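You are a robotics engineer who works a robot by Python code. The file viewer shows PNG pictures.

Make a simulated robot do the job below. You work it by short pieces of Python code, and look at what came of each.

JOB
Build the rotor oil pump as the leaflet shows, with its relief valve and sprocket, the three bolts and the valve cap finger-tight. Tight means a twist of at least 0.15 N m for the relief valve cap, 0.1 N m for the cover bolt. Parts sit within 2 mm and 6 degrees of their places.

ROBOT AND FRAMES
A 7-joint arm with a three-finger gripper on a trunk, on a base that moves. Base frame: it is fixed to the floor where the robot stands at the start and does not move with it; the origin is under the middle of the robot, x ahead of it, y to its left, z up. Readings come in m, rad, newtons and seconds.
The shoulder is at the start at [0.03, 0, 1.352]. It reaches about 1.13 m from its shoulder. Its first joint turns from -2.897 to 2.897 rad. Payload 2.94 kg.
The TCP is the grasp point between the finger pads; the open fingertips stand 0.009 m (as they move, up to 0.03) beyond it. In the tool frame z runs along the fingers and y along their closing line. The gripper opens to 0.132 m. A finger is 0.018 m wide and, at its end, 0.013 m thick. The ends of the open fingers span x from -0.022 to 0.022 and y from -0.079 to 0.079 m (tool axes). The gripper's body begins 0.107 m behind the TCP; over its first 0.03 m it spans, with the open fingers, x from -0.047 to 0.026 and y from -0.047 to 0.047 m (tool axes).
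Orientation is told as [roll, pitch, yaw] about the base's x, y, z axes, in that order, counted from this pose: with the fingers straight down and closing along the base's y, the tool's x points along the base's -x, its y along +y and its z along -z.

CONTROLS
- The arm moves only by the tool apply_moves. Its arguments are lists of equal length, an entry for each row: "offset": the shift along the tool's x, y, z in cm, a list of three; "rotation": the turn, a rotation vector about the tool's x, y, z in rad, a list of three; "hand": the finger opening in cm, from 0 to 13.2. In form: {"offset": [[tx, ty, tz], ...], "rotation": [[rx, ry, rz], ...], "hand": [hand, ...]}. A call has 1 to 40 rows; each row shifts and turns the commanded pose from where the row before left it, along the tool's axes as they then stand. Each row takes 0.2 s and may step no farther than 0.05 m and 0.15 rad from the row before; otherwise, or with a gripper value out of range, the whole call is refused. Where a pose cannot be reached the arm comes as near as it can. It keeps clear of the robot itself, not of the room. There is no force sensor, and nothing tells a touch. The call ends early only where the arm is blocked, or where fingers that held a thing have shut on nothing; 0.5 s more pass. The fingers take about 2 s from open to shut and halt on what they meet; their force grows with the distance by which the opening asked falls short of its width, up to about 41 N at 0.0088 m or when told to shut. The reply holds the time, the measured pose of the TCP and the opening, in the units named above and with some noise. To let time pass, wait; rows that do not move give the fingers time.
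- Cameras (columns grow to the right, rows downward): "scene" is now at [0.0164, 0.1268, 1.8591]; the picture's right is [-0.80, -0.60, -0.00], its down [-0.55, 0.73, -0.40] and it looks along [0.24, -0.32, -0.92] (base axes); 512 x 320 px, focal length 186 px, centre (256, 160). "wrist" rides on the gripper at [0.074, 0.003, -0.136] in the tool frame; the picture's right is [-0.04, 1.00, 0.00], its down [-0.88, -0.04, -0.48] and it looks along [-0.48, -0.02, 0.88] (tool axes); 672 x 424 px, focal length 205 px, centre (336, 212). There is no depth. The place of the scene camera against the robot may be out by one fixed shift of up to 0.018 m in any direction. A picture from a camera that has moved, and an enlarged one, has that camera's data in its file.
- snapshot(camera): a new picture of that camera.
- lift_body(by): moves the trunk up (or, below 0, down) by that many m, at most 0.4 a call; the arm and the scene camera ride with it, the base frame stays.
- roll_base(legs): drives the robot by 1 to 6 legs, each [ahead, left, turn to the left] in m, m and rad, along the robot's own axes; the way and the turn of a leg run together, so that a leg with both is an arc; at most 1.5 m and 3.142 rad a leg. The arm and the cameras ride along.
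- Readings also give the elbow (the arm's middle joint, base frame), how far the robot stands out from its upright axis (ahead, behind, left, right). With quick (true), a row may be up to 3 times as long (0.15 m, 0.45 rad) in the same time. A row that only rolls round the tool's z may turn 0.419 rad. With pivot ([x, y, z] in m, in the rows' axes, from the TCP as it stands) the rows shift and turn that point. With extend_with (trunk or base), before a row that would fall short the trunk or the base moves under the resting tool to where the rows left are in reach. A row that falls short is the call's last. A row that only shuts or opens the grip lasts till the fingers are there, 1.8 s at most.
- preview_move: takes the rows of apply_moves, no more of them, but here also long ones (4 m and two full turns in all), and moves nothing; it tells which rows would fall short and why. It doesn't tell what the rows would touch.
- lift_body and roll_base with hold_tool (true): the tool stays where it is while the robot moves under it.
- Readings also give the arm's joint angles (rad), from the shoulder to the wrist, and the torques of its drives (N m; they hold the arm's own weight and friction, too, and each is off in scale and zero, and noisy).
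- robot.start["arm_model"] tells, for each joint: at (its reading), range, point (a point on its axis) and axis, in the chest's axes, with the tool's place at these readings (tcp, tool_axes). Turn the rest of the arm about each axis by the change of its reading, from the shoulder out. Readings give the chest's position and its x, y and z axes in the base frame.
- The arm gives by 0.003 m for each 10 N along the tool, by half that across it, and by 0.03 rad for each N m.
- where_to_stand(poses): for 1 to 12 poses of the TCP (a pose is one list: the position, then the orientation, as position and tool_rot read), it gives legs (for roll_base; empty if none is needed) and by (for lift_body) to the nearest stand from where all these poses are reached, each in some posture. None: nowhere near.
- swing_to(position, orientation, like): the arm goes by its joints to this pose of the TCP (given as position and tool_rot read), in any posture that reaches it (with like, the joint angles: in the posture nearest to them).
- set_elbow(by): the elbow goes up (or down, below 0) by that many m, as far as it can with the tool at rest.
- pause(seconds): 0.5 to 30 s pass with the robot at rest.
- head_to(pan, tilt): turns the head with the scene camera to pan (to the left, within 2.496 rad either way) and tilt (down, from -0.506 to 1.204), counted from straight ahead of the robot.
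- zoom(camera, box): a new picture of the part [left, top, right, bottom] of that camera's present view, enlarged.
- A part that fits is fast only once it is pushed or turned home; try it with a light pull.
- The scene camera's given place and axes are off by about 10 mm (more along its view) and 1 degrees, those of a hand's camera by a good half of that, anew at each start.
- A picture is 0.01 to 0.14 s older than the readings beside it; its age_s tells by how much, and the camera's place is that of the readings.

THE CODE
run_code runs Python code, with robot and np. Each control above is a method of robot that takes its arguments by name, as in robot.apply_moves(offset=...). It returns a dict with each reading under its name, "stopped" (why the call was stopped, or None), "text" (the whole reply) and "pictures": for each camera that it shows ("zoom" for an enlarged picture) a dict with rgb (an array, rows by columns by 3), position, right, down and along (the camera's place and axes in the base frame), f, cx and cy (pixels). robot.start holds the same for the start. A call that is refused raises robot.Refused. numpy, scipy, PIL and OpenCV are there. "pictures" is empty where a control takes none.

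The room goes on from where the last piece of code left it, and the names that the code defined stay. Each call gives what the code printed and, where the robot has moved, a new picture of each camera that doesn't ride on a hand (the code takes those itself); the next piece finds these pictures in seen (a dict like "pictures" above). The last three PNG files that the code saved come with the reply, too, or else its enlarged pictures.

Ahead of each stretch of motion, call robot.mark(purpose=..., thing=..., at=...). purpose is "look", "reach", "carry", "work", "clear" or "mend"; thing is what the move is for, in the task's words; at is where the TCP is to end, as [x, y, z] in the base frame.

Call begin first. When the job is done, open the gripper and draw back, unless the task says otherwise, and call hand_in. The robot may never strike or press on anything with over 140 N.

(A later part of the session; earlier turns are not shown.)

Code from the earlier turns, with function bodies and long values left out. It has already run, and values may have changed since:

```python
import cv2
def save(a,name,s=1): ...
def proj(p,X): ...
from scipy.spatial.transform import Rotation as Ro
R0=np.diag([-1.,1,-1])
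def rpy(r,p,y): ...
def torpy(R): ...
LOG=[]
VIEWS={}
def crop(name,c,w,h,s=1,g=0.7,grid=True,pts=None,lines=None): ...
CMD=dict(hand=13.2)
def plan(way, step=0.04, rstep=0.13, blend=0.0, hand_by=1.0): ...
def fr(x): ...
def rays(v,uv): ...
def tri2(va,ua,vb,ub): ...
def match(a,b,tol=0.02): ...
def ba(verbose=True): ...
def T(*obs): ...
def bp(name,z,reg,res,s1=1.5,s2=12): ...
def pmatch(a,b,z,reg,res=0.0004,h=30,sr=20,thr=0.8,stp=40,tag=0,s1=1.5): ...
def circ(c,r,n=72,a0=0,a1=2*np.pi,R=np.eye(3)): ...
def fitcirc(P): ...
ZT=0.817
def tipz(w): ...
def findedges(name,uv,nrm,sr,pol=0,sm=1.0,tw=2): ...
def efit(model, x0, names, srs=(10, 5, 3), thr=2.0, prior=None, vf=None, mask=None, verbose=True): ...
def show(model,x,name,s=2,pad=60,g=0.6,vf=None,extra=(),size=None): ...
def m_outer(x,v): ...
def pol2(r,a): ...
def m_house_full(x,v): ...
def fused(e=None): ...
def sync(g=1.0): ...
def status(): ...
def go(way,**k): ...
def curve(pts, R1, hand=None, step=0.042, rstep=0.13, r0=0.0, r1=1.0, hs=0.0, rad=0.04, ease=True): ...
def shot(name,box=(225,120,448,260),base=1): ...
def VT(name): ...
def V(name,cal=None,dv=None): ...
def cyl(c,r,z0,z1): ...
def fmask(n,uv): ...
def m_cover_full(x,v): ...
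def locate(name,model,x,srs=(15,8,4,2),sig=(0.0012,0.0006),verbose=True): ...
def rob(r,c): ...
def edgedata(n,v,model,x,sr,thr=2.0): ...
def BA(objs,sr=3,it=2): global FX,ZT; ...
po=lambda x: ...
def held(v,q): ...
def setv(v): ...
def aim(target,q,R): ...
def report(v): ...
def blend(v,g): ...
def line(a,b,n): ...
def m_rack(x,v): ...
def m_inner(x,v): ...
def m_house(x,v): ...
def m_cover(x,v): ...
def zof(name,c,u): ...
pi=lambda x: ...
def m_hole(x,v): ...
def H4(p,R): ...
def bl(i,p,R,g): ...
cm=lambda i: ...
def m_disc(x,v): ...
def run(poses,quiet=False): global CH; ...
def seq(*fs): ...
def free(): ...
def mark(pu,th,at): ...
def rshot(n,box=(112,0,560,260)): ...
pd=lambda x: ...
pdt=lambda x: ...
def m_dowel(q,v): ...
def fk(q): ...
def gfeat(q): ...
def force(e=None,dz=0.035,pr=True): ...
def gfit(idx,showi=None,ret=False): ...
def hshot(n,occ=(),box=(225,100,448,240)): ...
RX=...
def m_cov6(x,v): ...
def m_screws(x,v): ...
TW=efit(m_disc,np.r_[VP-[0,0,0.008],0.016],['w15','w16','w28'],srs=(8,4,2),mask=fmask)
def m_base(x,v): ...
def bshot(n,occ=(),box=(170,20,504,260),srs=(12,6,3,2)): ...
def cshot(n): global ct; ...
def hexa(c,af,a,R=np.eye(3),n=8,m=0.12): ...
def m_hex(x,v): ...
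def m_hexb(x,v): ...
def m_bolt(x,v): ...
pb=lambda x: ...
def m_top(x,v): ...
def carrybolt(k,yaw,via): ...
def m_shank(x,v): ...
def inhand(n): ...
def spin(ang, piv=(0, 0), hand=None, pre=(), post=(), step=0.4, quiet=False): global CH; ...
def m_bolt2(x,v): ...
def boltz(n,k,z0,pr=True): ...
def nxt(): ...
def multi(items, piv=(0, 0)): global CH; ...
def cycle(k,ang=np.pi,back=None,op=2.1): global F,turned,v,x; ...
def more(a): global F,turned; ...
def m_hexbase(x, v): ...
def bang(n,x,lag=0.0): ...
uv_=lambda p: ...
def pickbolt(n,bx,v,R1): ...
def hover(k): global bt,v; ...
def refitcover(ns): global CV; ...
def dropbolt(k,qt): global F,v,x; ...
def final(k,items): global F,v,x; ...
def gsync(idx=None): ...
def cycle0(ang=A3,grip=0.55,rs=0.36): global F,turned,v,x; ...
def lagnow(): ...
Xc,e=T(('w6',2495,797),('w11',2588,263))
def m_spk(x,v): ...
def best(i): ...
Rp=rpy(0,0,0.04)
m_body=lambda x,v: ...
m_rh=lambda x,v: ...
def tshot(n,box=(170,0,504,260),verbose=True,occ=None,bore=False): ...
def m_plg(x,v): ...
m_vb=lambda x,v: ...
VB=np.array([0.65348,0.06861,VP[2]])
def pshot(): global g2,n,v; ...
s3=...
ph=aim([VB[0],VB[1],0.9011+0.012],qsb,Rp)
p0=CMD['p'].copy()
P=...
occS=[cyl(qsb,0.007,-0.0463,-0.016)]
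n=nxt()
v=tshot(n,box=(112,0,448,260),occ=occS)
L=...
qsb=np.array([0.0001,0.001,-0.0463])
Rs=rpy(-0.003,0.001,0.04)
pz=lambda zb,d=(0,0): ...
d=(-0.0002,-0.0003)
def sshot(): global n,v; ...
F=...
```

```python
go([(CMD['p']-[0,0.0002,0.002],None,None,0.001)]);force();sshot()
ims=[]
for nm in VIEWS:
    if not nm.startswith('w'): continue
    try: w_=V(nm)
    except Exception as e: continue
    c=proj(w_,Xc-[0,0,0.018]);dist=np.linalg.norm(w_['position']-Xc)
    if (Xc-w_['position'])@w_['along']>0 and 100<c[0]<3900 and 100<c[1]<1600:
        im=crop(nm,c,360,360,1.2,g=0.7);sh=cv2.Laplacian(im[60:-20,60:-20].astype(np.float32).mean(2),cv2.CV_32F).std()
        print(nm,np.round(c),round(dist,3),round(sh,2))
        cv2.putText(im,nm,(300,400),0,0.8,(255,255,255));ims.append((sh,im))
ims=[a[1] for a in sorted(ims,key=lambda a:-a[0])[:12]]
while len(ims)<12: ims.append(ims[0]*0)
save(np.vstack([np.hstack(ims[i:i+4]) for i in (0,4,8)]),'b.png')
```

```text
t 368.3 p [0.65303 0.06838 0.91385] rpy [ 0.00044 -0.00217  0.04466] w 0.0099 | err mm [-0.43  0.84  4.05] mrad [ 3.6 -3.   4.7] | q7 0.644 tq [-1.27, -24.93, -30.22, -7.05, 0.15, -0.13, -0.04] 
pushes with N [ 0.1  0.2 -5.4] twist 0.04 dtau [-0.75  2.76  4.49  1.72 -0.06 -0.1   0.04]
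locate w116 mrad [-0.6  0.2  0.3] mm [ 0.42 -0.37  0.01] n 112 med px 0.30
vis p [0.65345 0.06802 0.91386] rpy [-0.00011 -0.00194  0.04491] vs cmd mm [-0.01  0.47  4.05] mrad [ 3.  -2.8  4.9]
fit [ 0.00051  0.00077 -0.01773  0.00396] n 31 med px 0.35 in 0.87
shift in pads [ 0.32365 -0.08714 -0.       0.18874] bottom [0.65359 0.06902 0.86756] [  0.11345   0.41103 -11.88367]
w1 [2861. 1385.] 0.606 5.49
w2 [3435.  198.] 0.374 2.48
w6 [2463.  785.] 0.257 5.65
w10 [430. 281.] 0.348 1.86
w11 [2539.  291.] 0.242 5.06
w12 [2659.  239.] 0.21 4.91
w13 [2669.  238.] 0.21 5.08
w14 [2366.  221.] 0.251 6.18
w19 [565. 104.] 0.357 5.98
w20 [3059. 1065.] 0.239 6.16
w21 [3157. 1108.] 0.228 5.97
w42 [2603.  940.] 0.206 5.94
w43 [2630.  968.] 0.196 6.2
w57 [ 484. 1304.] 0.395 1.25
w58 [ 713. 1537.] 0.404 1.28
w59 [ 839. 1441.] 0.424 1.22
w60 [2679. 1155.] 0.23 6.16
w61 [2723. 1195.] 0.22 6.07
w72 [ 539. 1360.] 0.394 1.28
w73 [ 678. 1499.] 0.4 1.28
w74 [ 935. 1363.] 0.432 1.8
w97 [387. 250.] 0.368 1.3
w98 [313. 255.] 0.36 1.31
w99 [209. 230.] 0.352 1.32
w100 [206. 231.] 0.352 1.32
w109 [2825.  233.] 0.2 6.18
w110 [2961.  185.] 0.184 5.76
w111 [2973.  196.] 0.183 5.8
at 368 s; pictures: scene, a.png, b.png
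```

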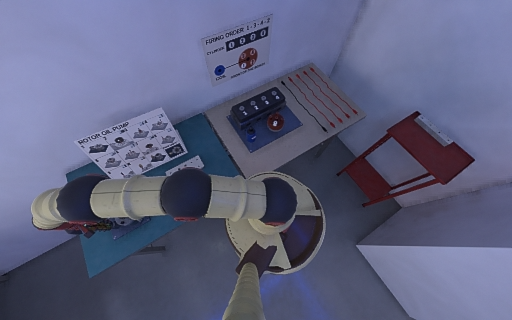

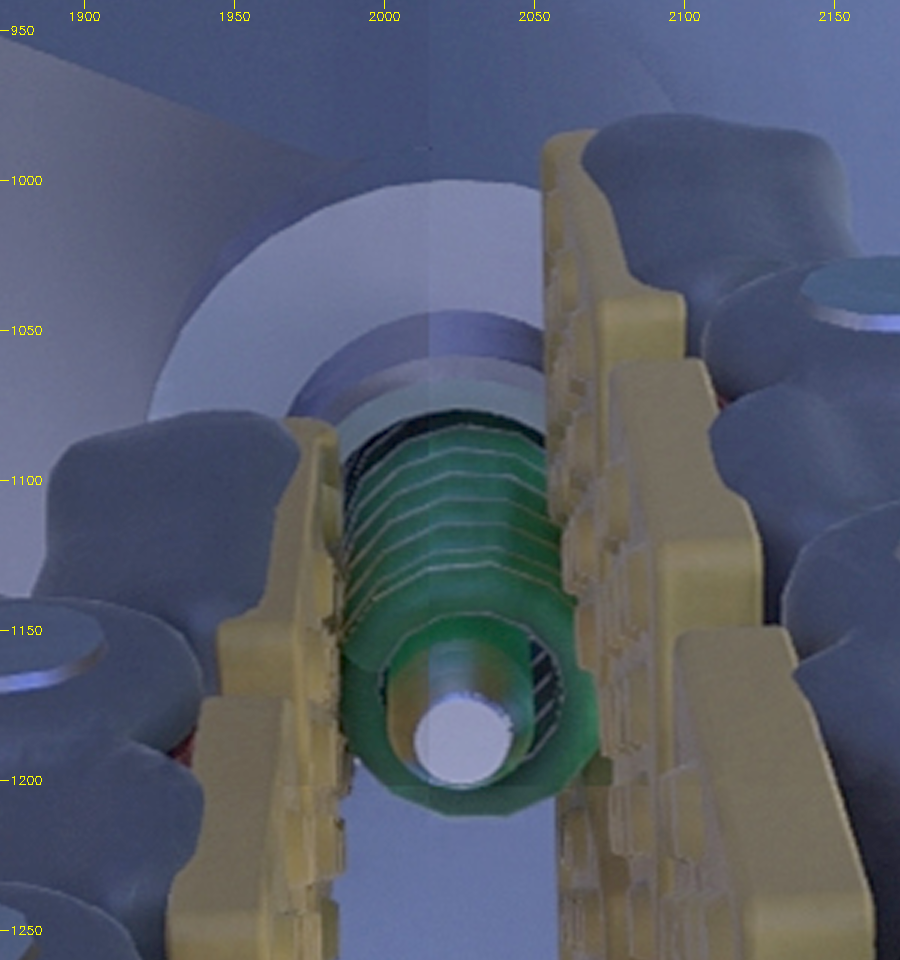

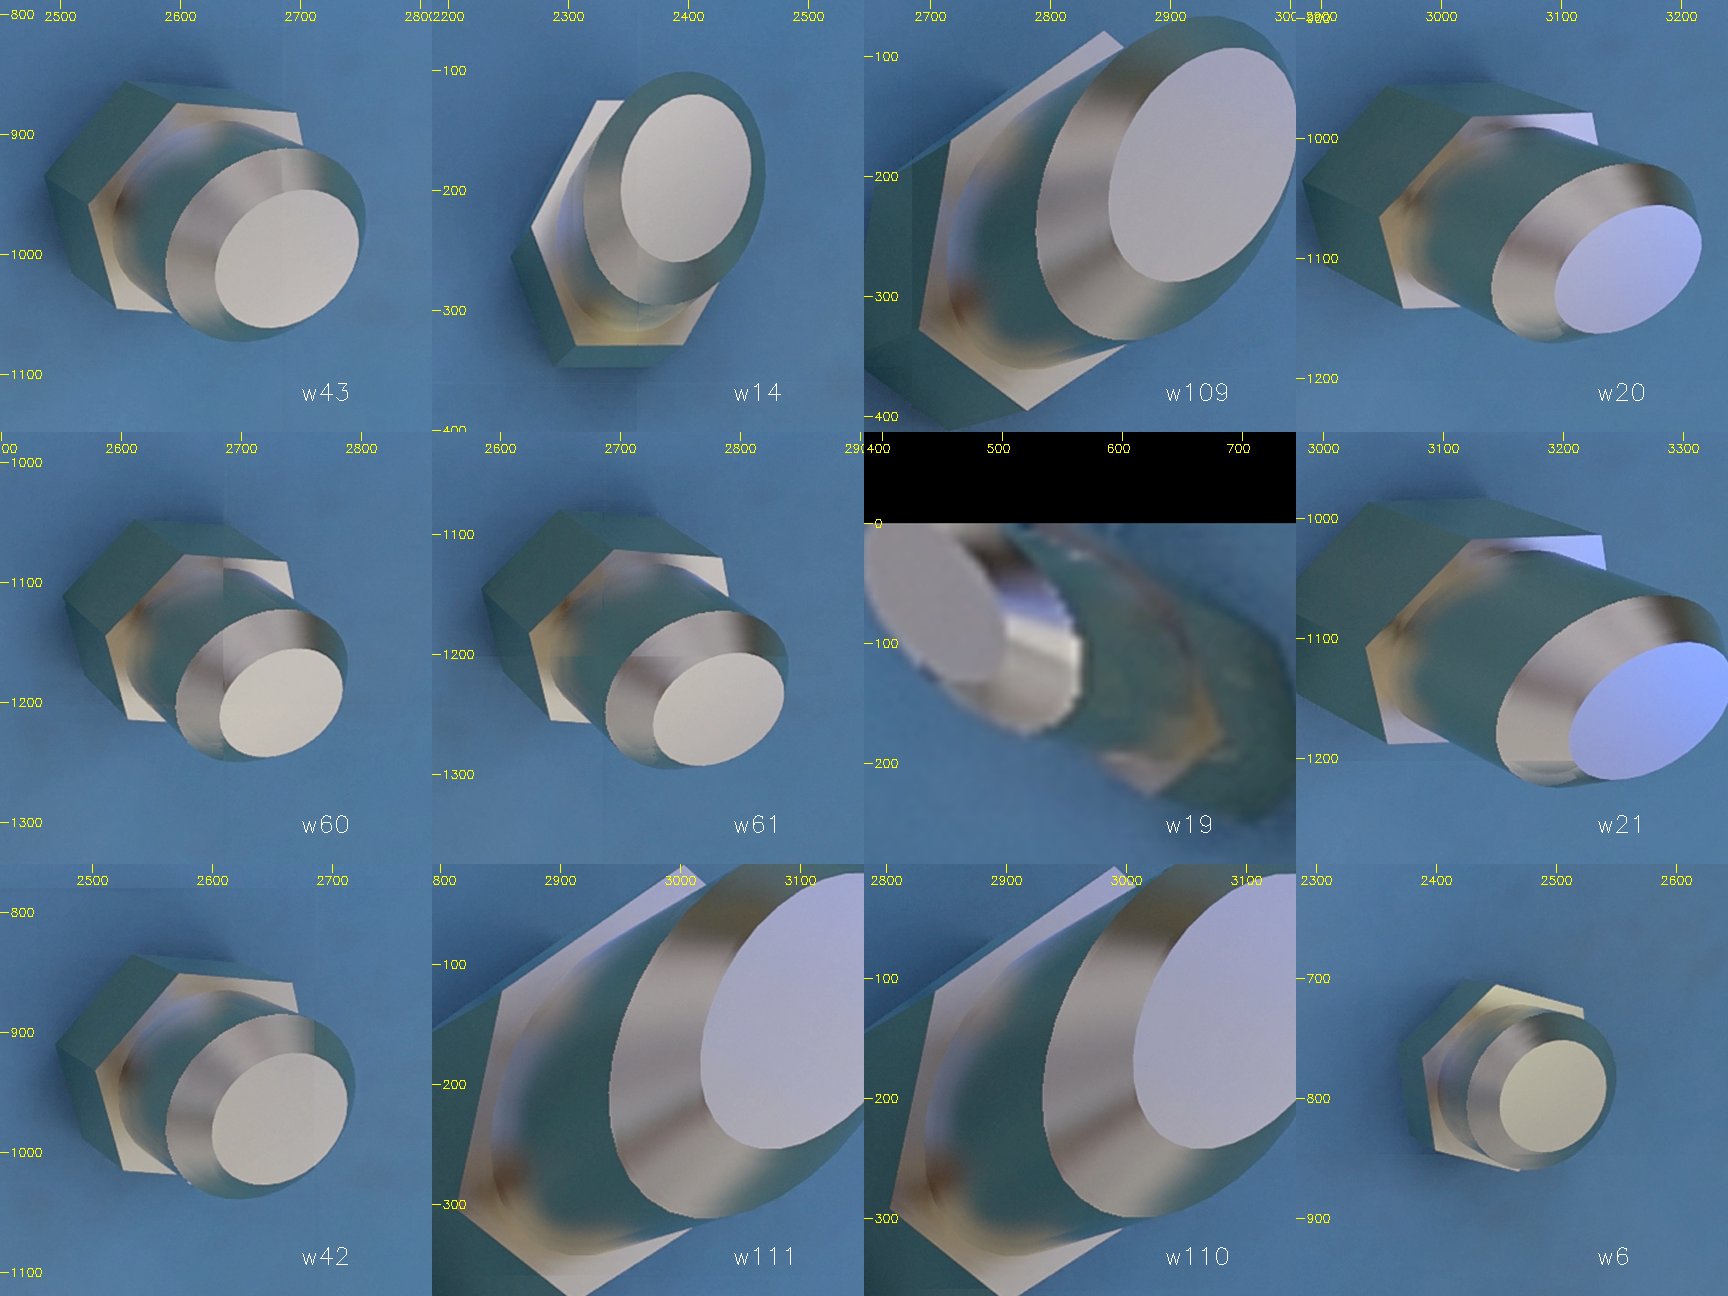

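```python
def m_cap(x,v):
    # x: cx,cy,ztop,rtop,zch,rcyl,zhex,AF,angle
    c=np.array(x[:2]);d=v['position'][:2]-c;b=np.arctan2(d[1],d[0])
    o=[(circ([x[0],x[1],x[2]],x[3],40),0),(circ([x[0],x[1],x[4]],x[5],20,b-1.0,b+1.0),0)]
    for k,Lh in enumerate(hexa([x[0],x[1],x[6]],x[7],x[8])):
        if np.cos(0.04+(k+0.5)*np.pi/3-np.arctan2(v['position'][1]-Xc[1],v['position'][0]-Xc[0]))>0.1: o.append((Lh,0))
    return o
print(T(('w43',2523,958),('w14',2270,230)),T(('w43',2598,874),('w14',2306,328)),T(('w43',2547,1045),('w109',2717,170)),T(('w43',2523,958),('w109',2691,327)))
c0=np.array([0.5142,-0.2850,0.8542,0.0084,0.8502,0.012,0.8324,0.026,0.04])
nm=['w43','w14','w109','w20','w60','w42','w11']
CP=efit(m_cap,c0,nm,srs=(12,6,3,2))
ims=[show(m_cap,CP,k,s=1.3,size=(400,400),extra=hexa([CP[0],CP[1],ZT],CP[7],CP[8],m=0)) for k in nm[:6]]
save(np.vstack([np.hstack(ims[:3]),np.hstack(ims[3:])]),'a.png')
print(CP[2]-ZT,CP[4]-ZT,CP[6]-ZT)
```

```text
(array([ 0.52264, -0.29736,  0.83293]), array([0.0001, 0.0001])) (array([ 0.50912, -0.27786,  0.78559]), array([0.00855, 0.00855])) (array([ 0.53297, -0.34585,  0.94023]), array([0.00108, 0.00108])) (array([ 0.52268, -0.29714,  0.83253]), array([0.00008, 0.00008]))
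fit [ 0.51469 -0.28484  0.8545   0.00801  0.84945  0.01152  0.8335   0.02612  0.04685] n 588 med px 0.22 in 0.97
0.03709565109824031 0.03205107925904915 0.016100374355749514
at 368 s; pictures: a.png
```

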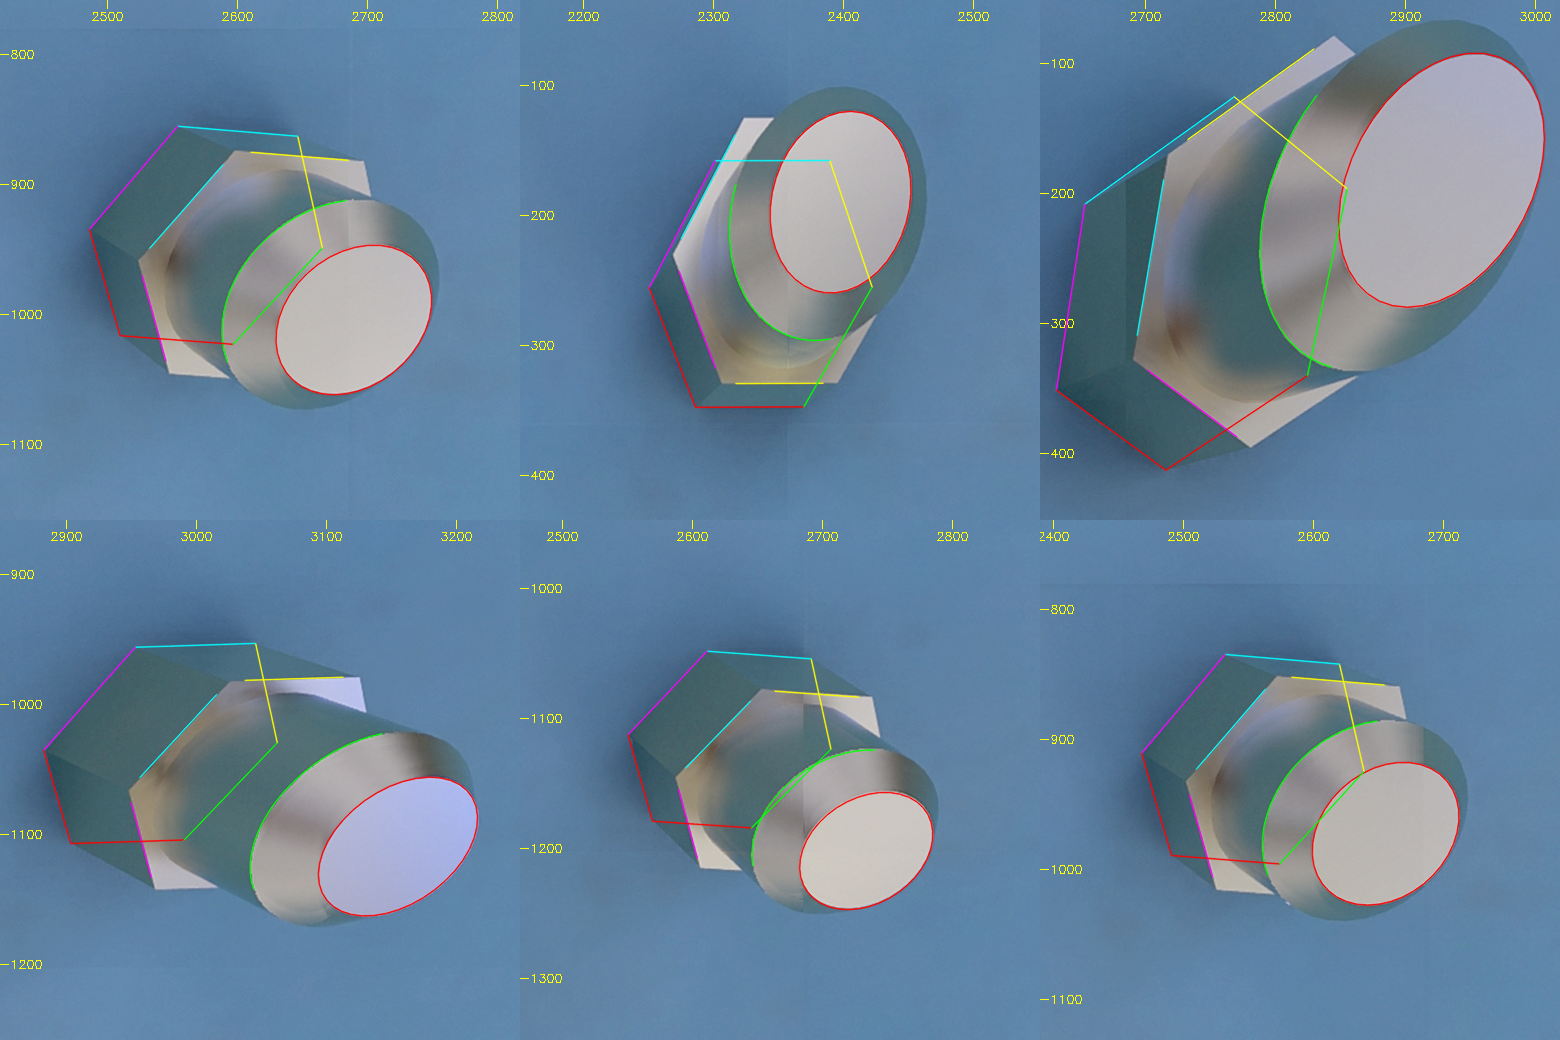

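```python
mark('clear','relief valve spring',CMD['p']+[0,0,0.04])
multi([('d',np.array([0,-0.0002,0.003])),('h',2.2)]);force()
n=nxt();v=tshot(n,box=(112,0,448,260),occ=occS)
PT=efit(m_disc,[VB[0],VB[1],0.9013,0.0021],[n],srs=(6,3,2),prior=lambda x:np.array([(x[2]-0.9013)/0.00002]));print('stem',(PT[:2]-VB[:2])*1e3)
ST=efit(m_disc,[VB[0],VB[1],0.8963,0.0061],[n],srs=(6,3,2),prior=lambda x:np.array([(x[2]-0.8963)/0.00002]));print('spring',(ST[:2]-VB[:2])*1e3)
save(show(m_disc,ST,n,s=3,size=(300,300)),'b.png');wrel=n
gsync();print(CMD['p'],torpy(CMD['R']))
Rc1=rpy(0,0,1.7);qc0=np.array([0,0.00045,0])
ph=aim([CP[0],CP[1],0.894],qc0,Rc1)
mark('reach','relief valve cap',aim([CP[0],CP[1],0.8677],qc0,Rc1))
p0=CMD['p'].copy()
P=curve([[p0[0],p0[1],0.975],[0.595,-0.08,0.975],[ph[0]+0.005,ph[1]+0.012,0.93],ph],Rc1,hand=4.0,hs=0.15,r0=0.12,r1=0.95,rad=0.035)
print(len(P));print(np.round([q[0] for q in P],3))
run(P);free();force()
n=nxt();shot(n,(0,0,448,260));v=V(n);report(v)
save(crop(n,(1500,800),3000,1600,0.5),'a.png')
```

```text
t 369.3 p [0.65255 0.06903 0.91172] rpy [-0.0012  -0.00306  0.04435] w 0.0214 | err mm [-0.91  1.68 -1.09] mrad [ 2.  -4.   4.4] | q7 0.644 tq [-0.48, -27.92, -34.49, -8.55, 0.27, -0.06, -0.1] 
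pushes with N [-0.1  0.2 -0.1] twist -0.02 dtau [ 0.04 -0.27  0.19  0.2   0.06 -0.03 -0.02]
locate w117 mrad [-0.5  0.2  0.2] mm [-0.22 -1.29  0.7 ] n 130 med px 0.37
vis p [0.65234 0.06774 0.91241] rpy [-0.00169 -0.0028   0.04457] vs cmd mm [-1.13  0.4  -0.39] mrad [ 1.5 -3.7  4.6]
fit [0.65349 0.06867 0.9013  0.0021 ] n 41 med px 0.26 in 0.83
stem [0.00604 0.06166]
fit [0.65315 0.06882 0.8963  0.00608] n 41 med px 0.34 in 0.85
spring [-0.33225  0.20857]
[0.65353 0.06725 0.91251] [-0.00202 -0.00092  0.04053]
25
[[ 0.654  0.067  0.92 ]
 [ 0.654  0.067  0.928]
 [ 0.654  0.067  0.937]
 [ 0.653  0.067  0.949]
 [ 0.652  0.064  0.962]
 [ 0.648  0.053  0.972]
 [ 0.641  0.036  0.975]
 [ 0.633  0.016  0.975]
 [ 0.624 -0.007  0.975]
 [ 0.614 -0.031  0.975]
 [ 0.604 -0.057  0.975]
 [ 0.594 -0.083  0.973]
 [ 0.583 -0.11   0.968]
 [ 0.573 -0.136  0.962]
 [ 0.563 -0.162  0.956]
 [ 0.554 -0.185  0.95 ]
 [ 0.546 -0.207  0.945]
 [ 0.538 -0.227  0.941]
 [ 0.531 -0.244  0.937]
 [ 0.526 -0.258  0.932]
 [ 0.521 -0.27   0.925]
 [ 0.519 -0.277  0.917]
 [ 0.517 -0.28   0.909]
 [ 0.516 -0.282  0.901]
 [ 0.515 -0.285  0.894]]
t 374.7 p [ 0.51333 -0.28549  0.8938 ] rpy [-0.0001  -0.00099  1.69999] w 0.0396 | err mm [-1.8  -0.71 -0.2 ] mrad [ 1.  0. -0.] | q7 -1.419 tq [-1.0, -17.94, -25.83, -2.58, 0.12, 0.15, -0.06] 
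pushes with N [-0.7  0.1  0.6] twist 0.01 dtau [-0.46  0.02  0.1   0.4  -0.08  0.17  0.01]
vis p [ 0.51333 -0.28549  0.8938 ] rpy [-0.0001  -0.00099  1.69999] vs cmd mm [-1.8  -0.71 -0.2 ] mrad [ 1.  0. -0.]
at 375 s; pictures: scene, b.png, a.png
```

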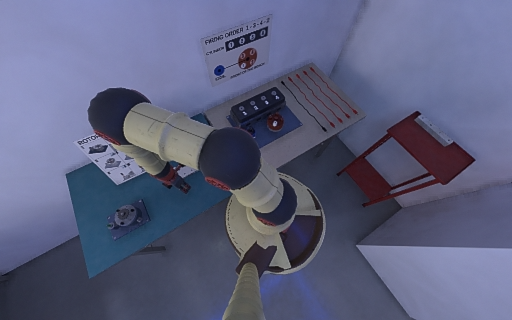

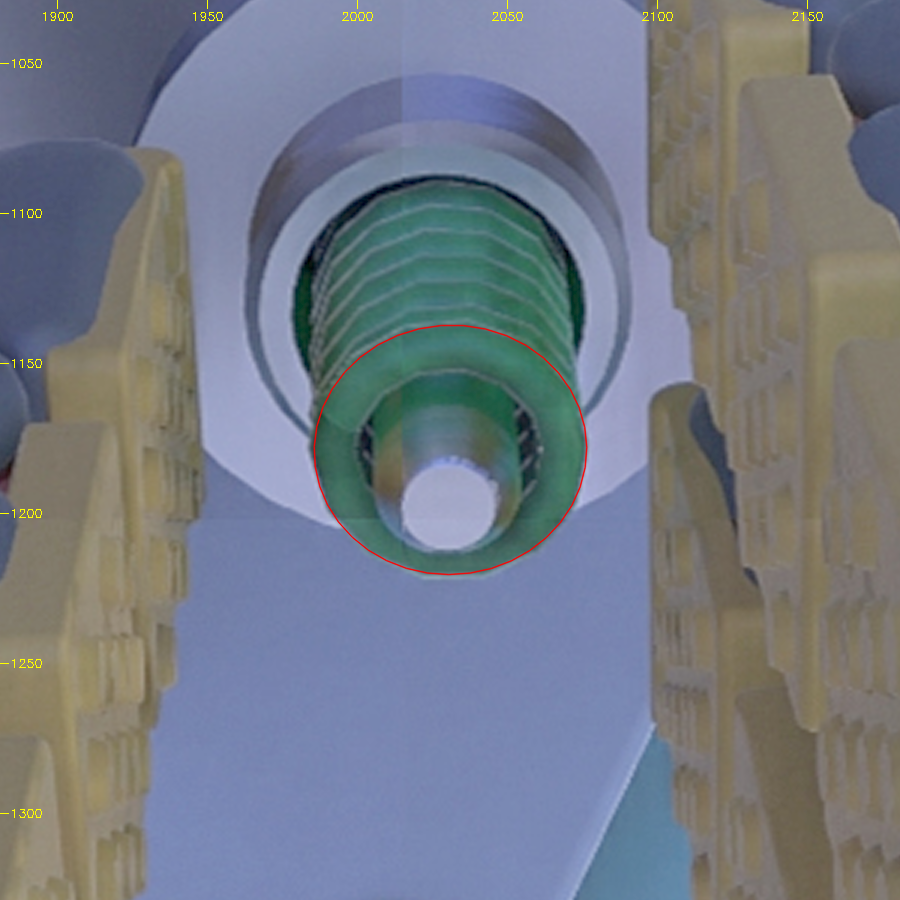

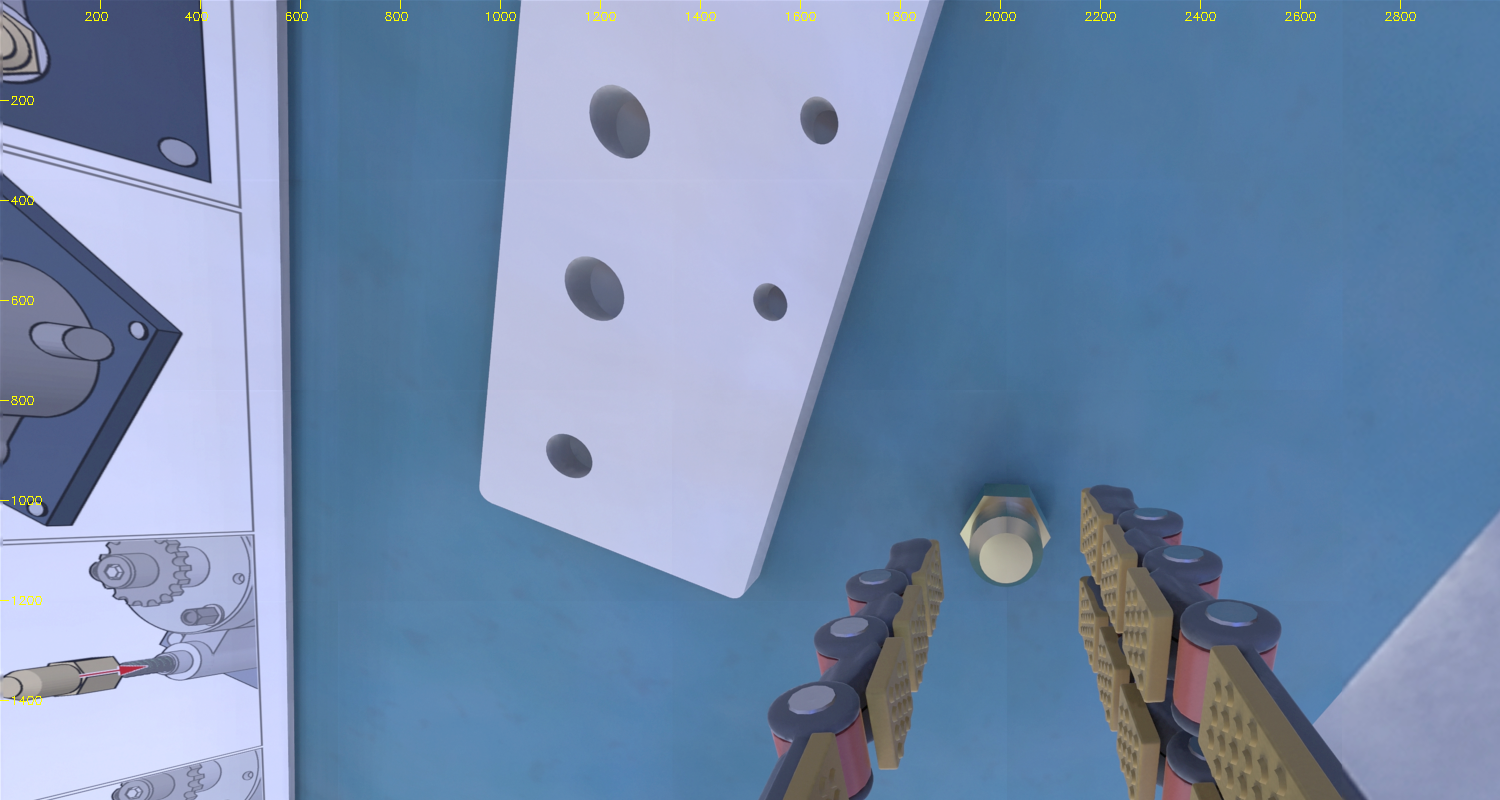

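```python
v=locate(n,m_rack,RX);report(v)
def m_cp(x,v):
    # x: top centre(3), lean x, lean y, hex angle ; HA = hex angle used for choosing the edges
    a=np.array([x[3],x[4],1.0]);a/=np.linalg.norm(a);t=np.array(x[:3]);Q=Ro.from_rotvec(np.cross([0,0,1],a)).as_matrix()
    d=v['position'][:2]-HA[:2];b=np.arctan2(d[1],d[0])
    o=[(circ(t,CP[3],40,R=Q),0),(circ(t-a*0.00505,CP[5],20,b-0.8,b+0.8,R=Q),0)]
    for dz in HZ:
      for k,Lh in enumerate(hexa(t-a*dz,CP[7],x[5],R=Q)):
        if np.cos(HA[2]+(k+0.5)*np.pi/3-b)>0.35: o.append((Lh,0))
    return o
HA=np.array([CP[0],CP[1],CP[8]]);HZ=[0.021]
c1=efit(m_cp,[CP[0],CP[1],CP[2],0,0,CP[8]],[n],srs=(8,4,2),prior=lambda x:np.array([(x[2]-CP[2])/0.00002,x[3]/1e-4,x[4]/1e-4]))
save(show(m_cp,c1,n,s=3,size=(300,300)),'b.png')
if np.linalg.norm(c1[:2]-CP[:2])<0.002:
    blend(v,0.7)
    pg=aim([c1[0],c1[1],0.8672],qc0,Rc1)
    go([(pg,Rc1,3.3,0.009)]);free();force()
    n=nxt();shot(n,(112,0,448,260));v=locate(n,m_rack,RX);report(v)
    c2=efit(m_cp,c1,[n],srs=(8,4,2),prior=lambda x:np.array([(x[2]-CP[2])/0.00002,x[3]/1e-4,x[4]/1e-4]))
    print('cap in tool',R0@v['tR'].T@(c2[:3]-v['tp']))
    save(show(m_cp,c2,n,s=2,size=(450,400)),'a.png')
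```

```text
locate w118 mrad [-0.5  0.   0.4] mm [ 0.17 -0.5   0.08] n 78 med px 0.09
vis p [ 0.5135  -0.28599  0.89387] rpy [-0.00002 -0.0005   1.70035] vs cmd mm [-1.63 -1.21 -0.13] mrad [0.5 0.  0.4]
fit [ 0.51467 -0.28496  0.8545  -0.      -0.       0.04821] n 87 med px 0.08 in 1.00
t 375.6 p [ 0.51577 -0.2838   0.86622] rpy [0.00349 0.00255 1.69962] w 0.0329 | err mm [ 0.65  1.1  -0.98] mrad [-3.   3.1 -0.4] | q7 -1.415 tq [-0.13, -18.68, -25.04, -2.39, 0.27, -0.03, -0.11] 
pushes with N [-0.  -0.3 -0.2] twist -0.03 dtau [ 0.4  -0.21  0.46  0.3   0.06 -0.01 -0.03]
locate w119 mrad [0.  0.3 0.1] mm [ 0.37 -0.62 -0.55] n 74 med px 0.09
vis p [ 0.51614 -0.28442  0.86567] rpy [0.00378 0.00247 1.69976] vs cmd mm [ 1.02  0.48 -1.53] mrad [-2.9  3.4 -0.2]
fit [ 0.51473 -0.28476  0.8545  -0.       0.       0.04792] n 85 med px 0.08 in 1.00
cap in tool [-0.00013  0.00139 -0.01118]
at 376 s; pictures: scene, b.png, a.png
```

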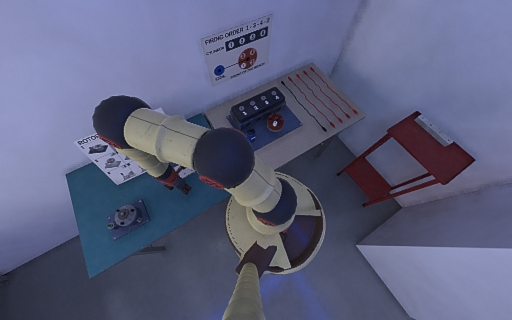

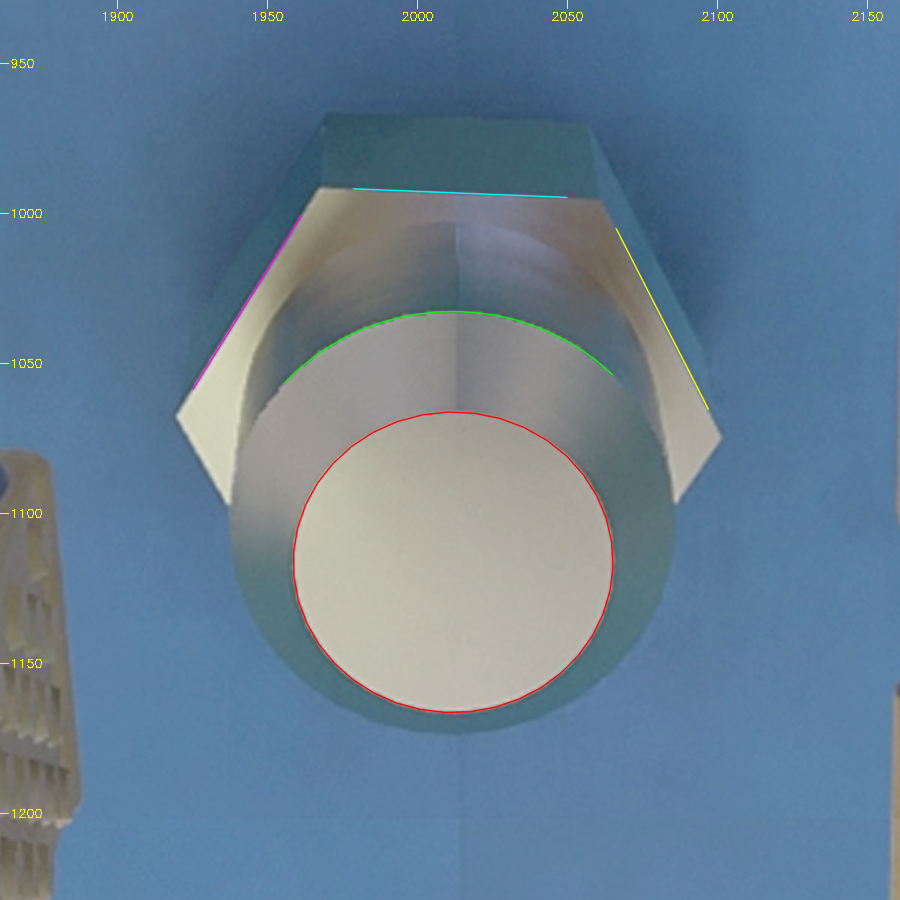

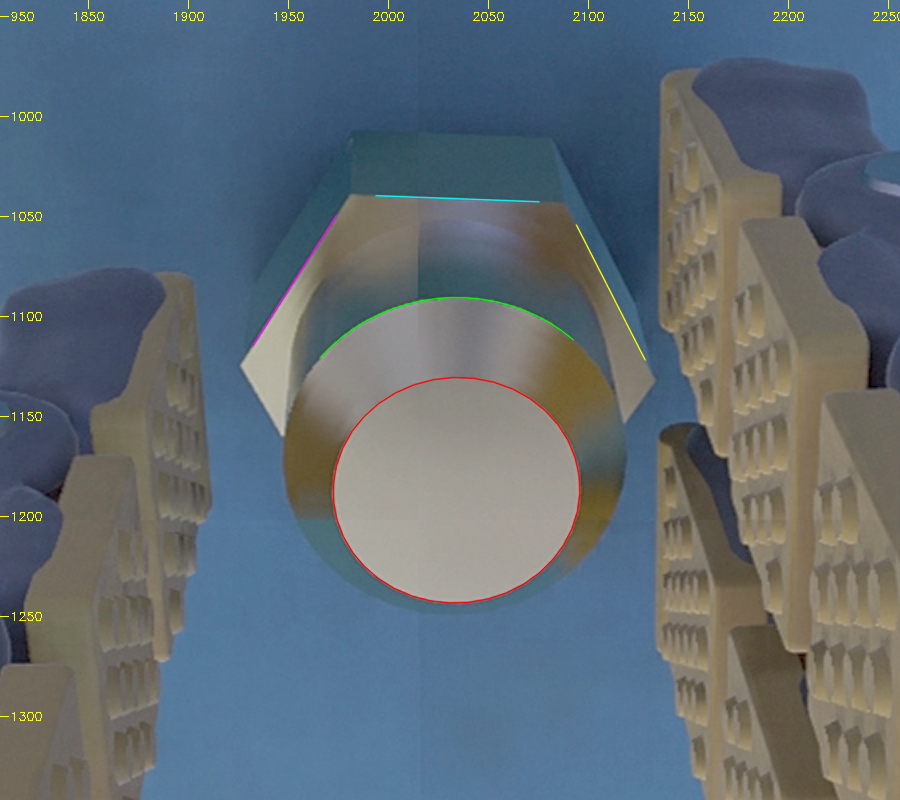

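```python
blend(v,0.6)
pg=aim([c2[0],c2[1],0.8675],qc0,Rc1)
go([(pg,Rc1,None),(pg,Rc1,1.6)]);force()
n=nxt();shot(n,(112,0,448,260));v=locate(n,m_rack,RX);report(v)
q=R0@v['tR'].T@(c2[:3]-v['tp']);print('cap in tool',q)
HA=np.array([0,0,c2[5]-torpy(v['tR'])[2]])
ct=efit(m_cp,np.r_[q,0,0,HA[2]],[n],srs=(8,4,2),vf=VT,prior=lambda x:np.array([(x[2]-q[2])/0.00002]))
save(show(m_cp,ct,n,s=2,size=(450,400),vf=VT),'b.png')
if 0.020<LOG[-1]['width']<0.024 and np.abs(ct[3:5]).max()<0.03:
    gsync();print(CMD['p'],torpy(CMD['R']))
    qcb=ct[:3]-np.array([ct[3],ct[4],1])*0.0371
    Rc2=rpy(0,0,3.35)
    ph=aim([VB[0],VB[1],0.9014+0.008],qcb,Rc2)
    mark('carry','relief valve cap',aim([VB[0],VB[1],0.877],qcb,Rc2))
    p0=CMD['p'].copy()
    P=curve([[p0[0],p0[1],0.93],[0.59,-0.085,0.99],[ph[0],ph[1],0.99],ph],Rc2,rad=0.035,r0=0.06,r1=0.9)
    print(len(P))
    run(P);free();force()
    occC=[cyl(qcb,0.0158,qcb[2],qcb[2]+0.016),cyl(qcb,0.012,qcb[2]+0.016,qcb[2]+0.037)]
    n=nxt();v=tshot(n,box=(224,0,560,330),occ=occC)
    save(show(m_top,None,n,s=0.9,pad=150),'a.png')
```

```text
t 376.7 p [ 0.51426 -0.28396  0.8684 ] rpy [0.0033  0.00115 1.69868] w 0.0218 | err mm [-0.92  0.74  0.9 ] mrad [-1.6  3.1 -1.3] | q7 -1.412 tq [0.06, -18.06, -25.56, -2.62, 0.28, 0.09, -0.11] 
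pushes with N [-0.1 -0.6  0. ] twist -0.03 dtau [ 0.59  0.38 -0.02  0.09  0.07  0.11 -0.03]
locate w120 mrad [-0.3  0.2  1.1] mm [ 1.46 -0.45 -0.13] n 74 med px 0.10
vis p [ 0.51573 -0.28441  0.86827] rpy [0.00352 0.00145 1.69981] vs cmd mm [0.55 0.29 0.77] mrad [-1.9  3.3 -0.2]
cap in tool [-0.0002   0.00098 -0.01377]
fit [-0.00019  0.0006  -0.01377 -0.00379  0.0088  -1.65215] n 85 med px 0.13 in 0.91
[ 0.51558 -0.28427  0.86839] [-0.00213 -0.00113  1.69991]
25
t 382.1 p [0.65223 0.06919 0.95962] rpy [-0.00368  0.00268 -2.93735] w 0.0218 | err mm [-1.15  0.32 -0.65] mrad [ 4.1 -1.9 -4.2] | q7 -2.66 tq [0.15, -28.05, -35.55, -9.1, 0.17, -0.14, -0.11] 
pushes with N [ 0.5 -0.1  0.3] twist -0.03 dtau [ 0.66 -0.62 -0.39 -0.1  -0.03 -0.11 -0.03]
locate w121 mrad [-0.8 -0.3  0. ] mm [ 1.03 -0.88  0.15] n 115 med px 0.37
vis p [0.65326 0.06831 0.95977] rpy [-0.00284  0.00276 -2.93734] vs cmd mm [-0.12 -0.56 -0.51] mrad [ 3.3 -2.1 -4.1]
at 382 s; pictures: scene, b.png, a.png
```

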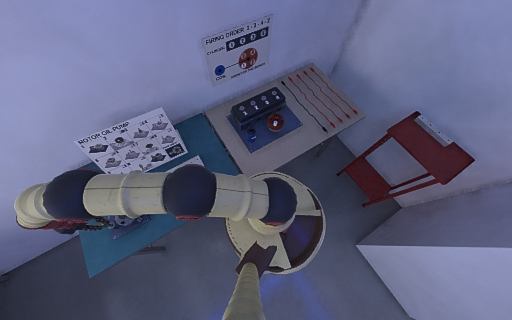

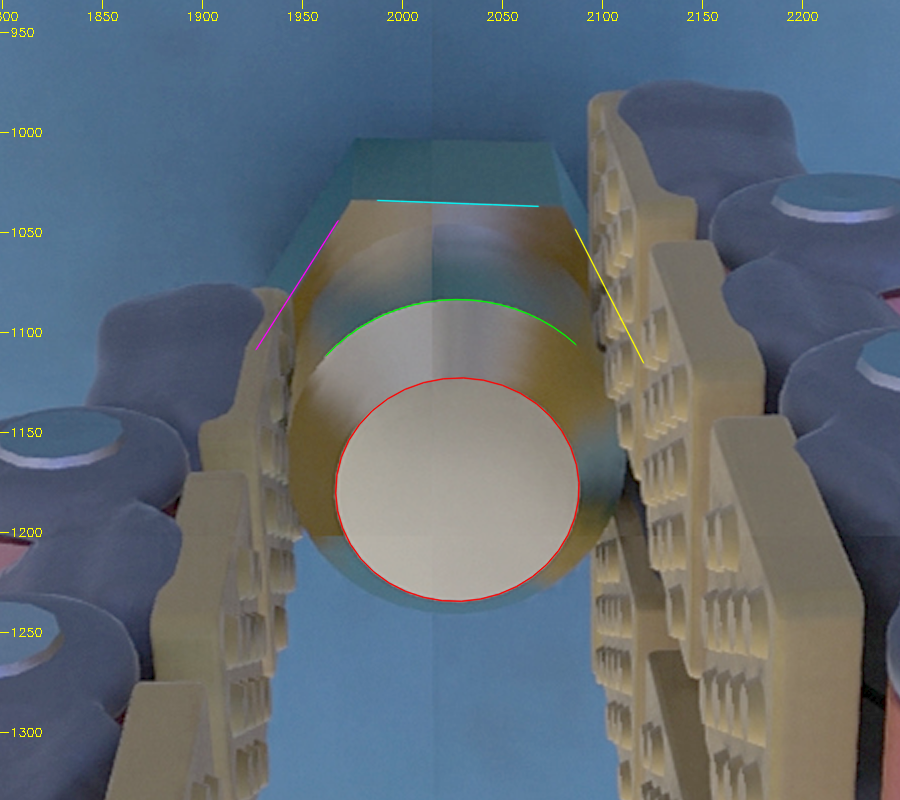

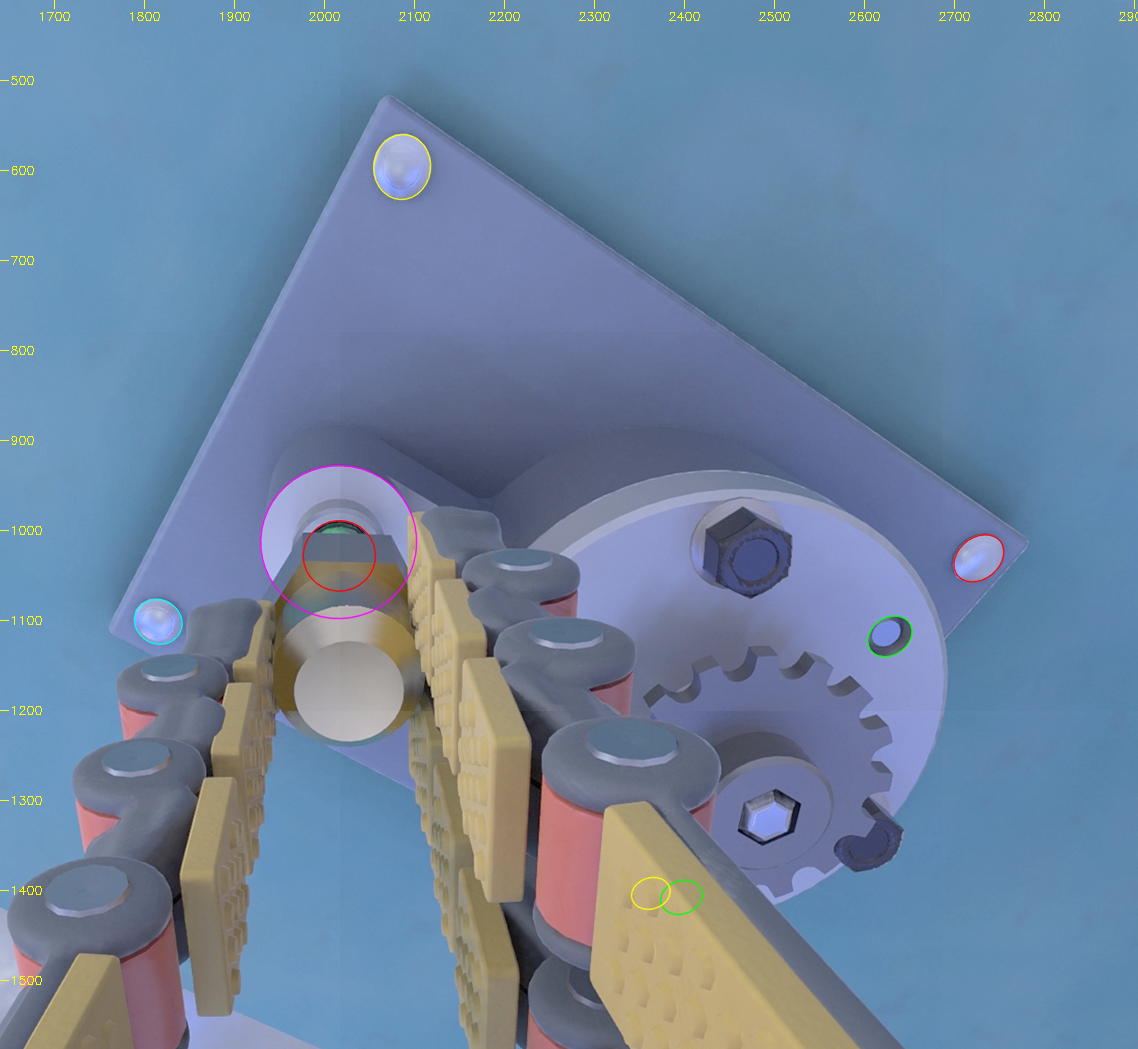

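```python
HZ=[0.021,0.0371]
cmask=lambda n,uv:(uv[:,0]>1950)&(uv[:,0]<2090)
ct2=efit(m_cp,ct,[n],srs=(4,2),vf=VT,prior=lambda x:np.array([(x[2]-ct[2])/0.00002]),mask=cmask)
qcb=ct2[:3]-np.array([ct2[3],ct2[4],1])*0.0371
print('bottom in tool',qcb,'vs boss',(held(v,qcb)-VB)*1e3)
save(show(m_cp,ct2,n,s=3,size=(300,330),vf=VT),'b.png')
blend(v,0.6)
Rc2=rpy(ct2[4]*0.6,-ct2[3]*0.6,3.42)
pz=lambda zb:aim([VB[0],VB[1],zb],qcb,Rc2)
go([(pz(0.900),Rc2,None,0.005),(pz(0.881),Rc2,None,0.0035)]);force()
def kshot(box=None,refit=True):
    global n,v,c3
    n=nxt();v=tshot(n,box=box or (112,0,560,330),occ=occC)
    c3=efit(m_cp,ct2,[n],srs=(6,3,2),vf=VT,mask=cmask)
    b=c3[:3]-np.array([c3[3],c3[4],1])*0.0371
    print('shift in pads',np.round((c3-ct2)*1e3,2),'bottom vs tower top',(held(v,qcb)-[VB[0],VB[1],TW[2]])*1e3)
    save(crop(n,(2022,1100),330,330,3),'a.png')
kshot((224,0,560,330))
```

```text
fit [-0.00016  0.00062 -0.01377 -0.00311  0.00413 -1.64593] n 88 med px 0.16 in 0.98
bottom in tool [-0.00004  0.00046 -0.05087] vs boss [ 0.02012 -0.57921 29.45365]
t 384.1 p [0.65423 0.06993 0.93194] rpy [ 0.00075 -0.001   -2.86537] w 0.0218 | err mm [1.05 0.79 0.07] mrad [ 0.9  3.2 -2.2] | q7 -2.731 tq [-0.5, -28.29, -35.23, -8.95, 0.16, -0.11, -0.08] 
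pushes with N [0.2 0.  0.2] twist -0.00 dtau [ 0.01 -0.58 -0.21 -0.02 -0.04 -0.08 -0.  ]
locate w122 mrad [-0.5  0.2 -0.1] mm [ 0.07 -0.34  0.06] n 100 med px 0.32
vis p [0.6543  0.06959 0.93199] rpy [ 0.00113 -0.00131 -2.86549] vs cmd mm [1.12 0.45 0.12] mrad [ 0.4  3.4 -2.3]
fit [-0.00019  0.00062 -0.0137  -0.00314  0.003   -1.64299] n 87 med px 0.11 in 0.99
shift in pads [-0.03  0.    0.07 -0.03 -1.14  2.94] bottom vs tower top [0.94251 0.47337 9.79371]
at 384 s; pictures: scene, b.png, a.png
```

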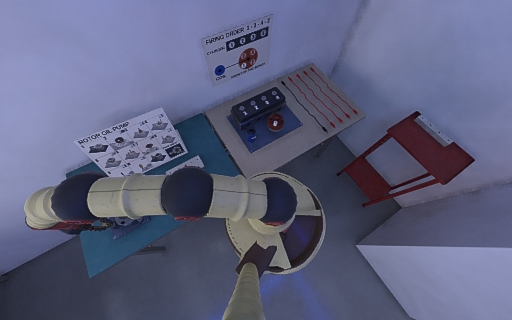

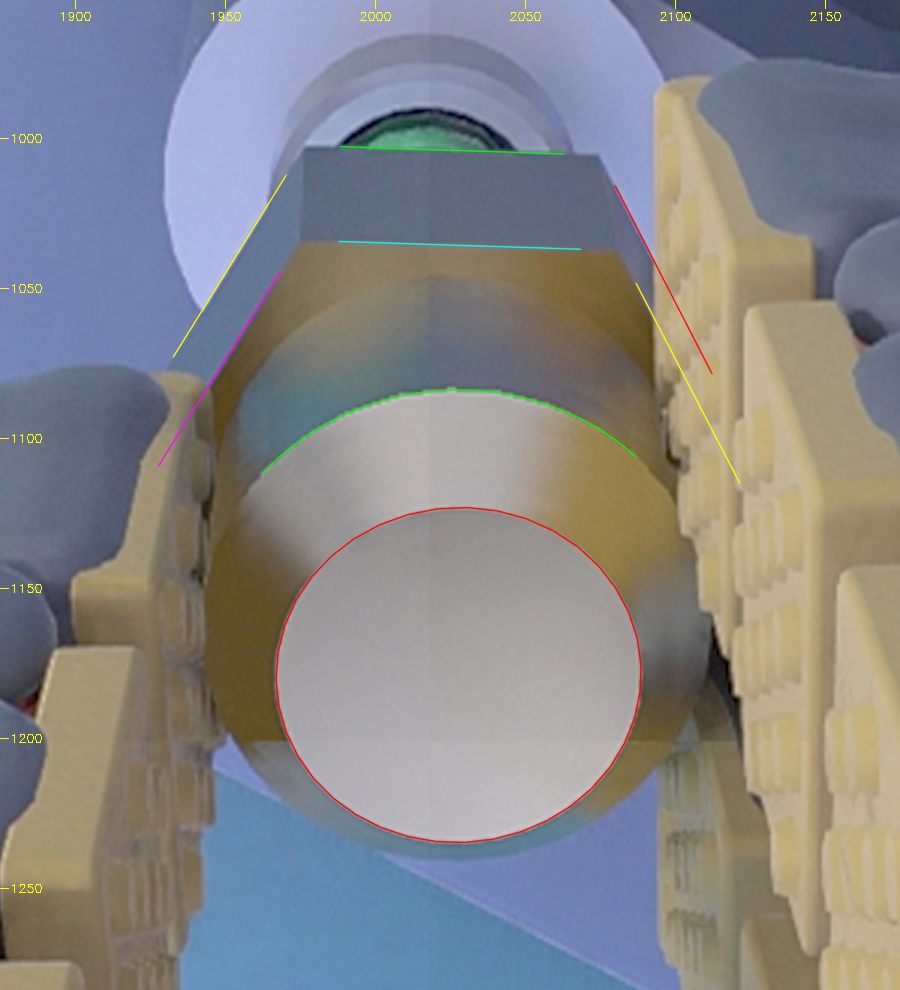

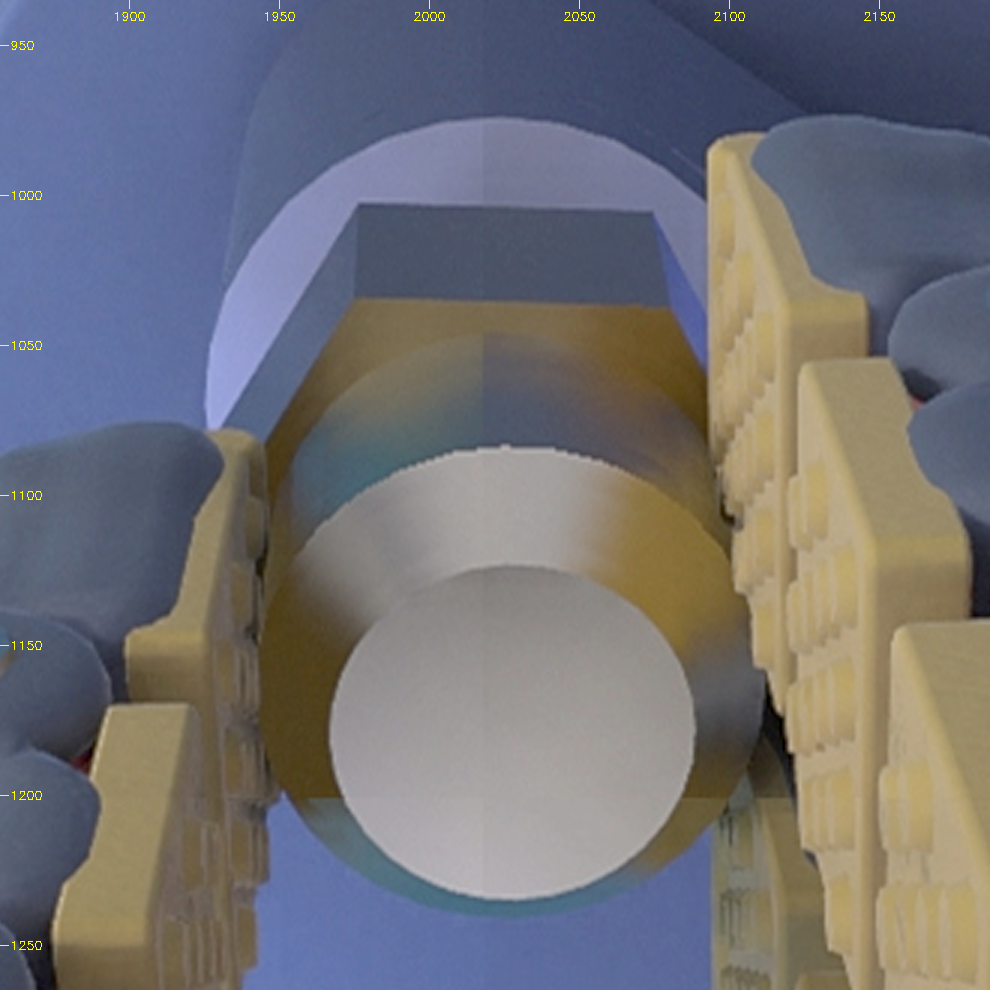

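```python
blend(v,0.6)
go([(pz(TW[2]+0.009),Rc2,None),(pz(TW[2]+0.003),Rc2,None,0.0015)]);F=force()
kshot((224,0,560,330))
```

```text
t 385.4 p [0.65182 0.06927 0.92695] rpy [ 0.00694  0.00273 -2.85687] w 0.0218 | err mm [-1.37  0.13  1.75] mrad [-4.  -2.1  6.3] | q7 -2.728 tq [-1.41, -25.55, -30.91, -7.04, 0.17, 0.51, -0.06] 
pushes with N [-1.5 -1.  -2.9] twist 0.02 dtau [-0.9   2.17  4.03  1.84 -0.03  0.54  0.02]
locate w123 mrad [-0.5 -0.3 -0.1] mm [ 1.16 -0.02  0.06] n 102 med px 0.42
vis p [0.65298 0.06925 0.92701] rpy [ 0.00752  0.00283 -2.85695] vs cmd mm [-0.21  0.11  1.81] mrad [-4.6 -2.3  6.2]
fit [-0.00014  0.00068 -0.01398 -0.00393  0.00723 -1.64986] n 87 med px 0.11 in 0.98
shift in pads [ 0.02  0.06 -0.2  -0.82  3.1  -3.92] bottom vs tower top [-0.08498 -0.11664  4.81184]
at 385 s; pictures: scene, a.png
```

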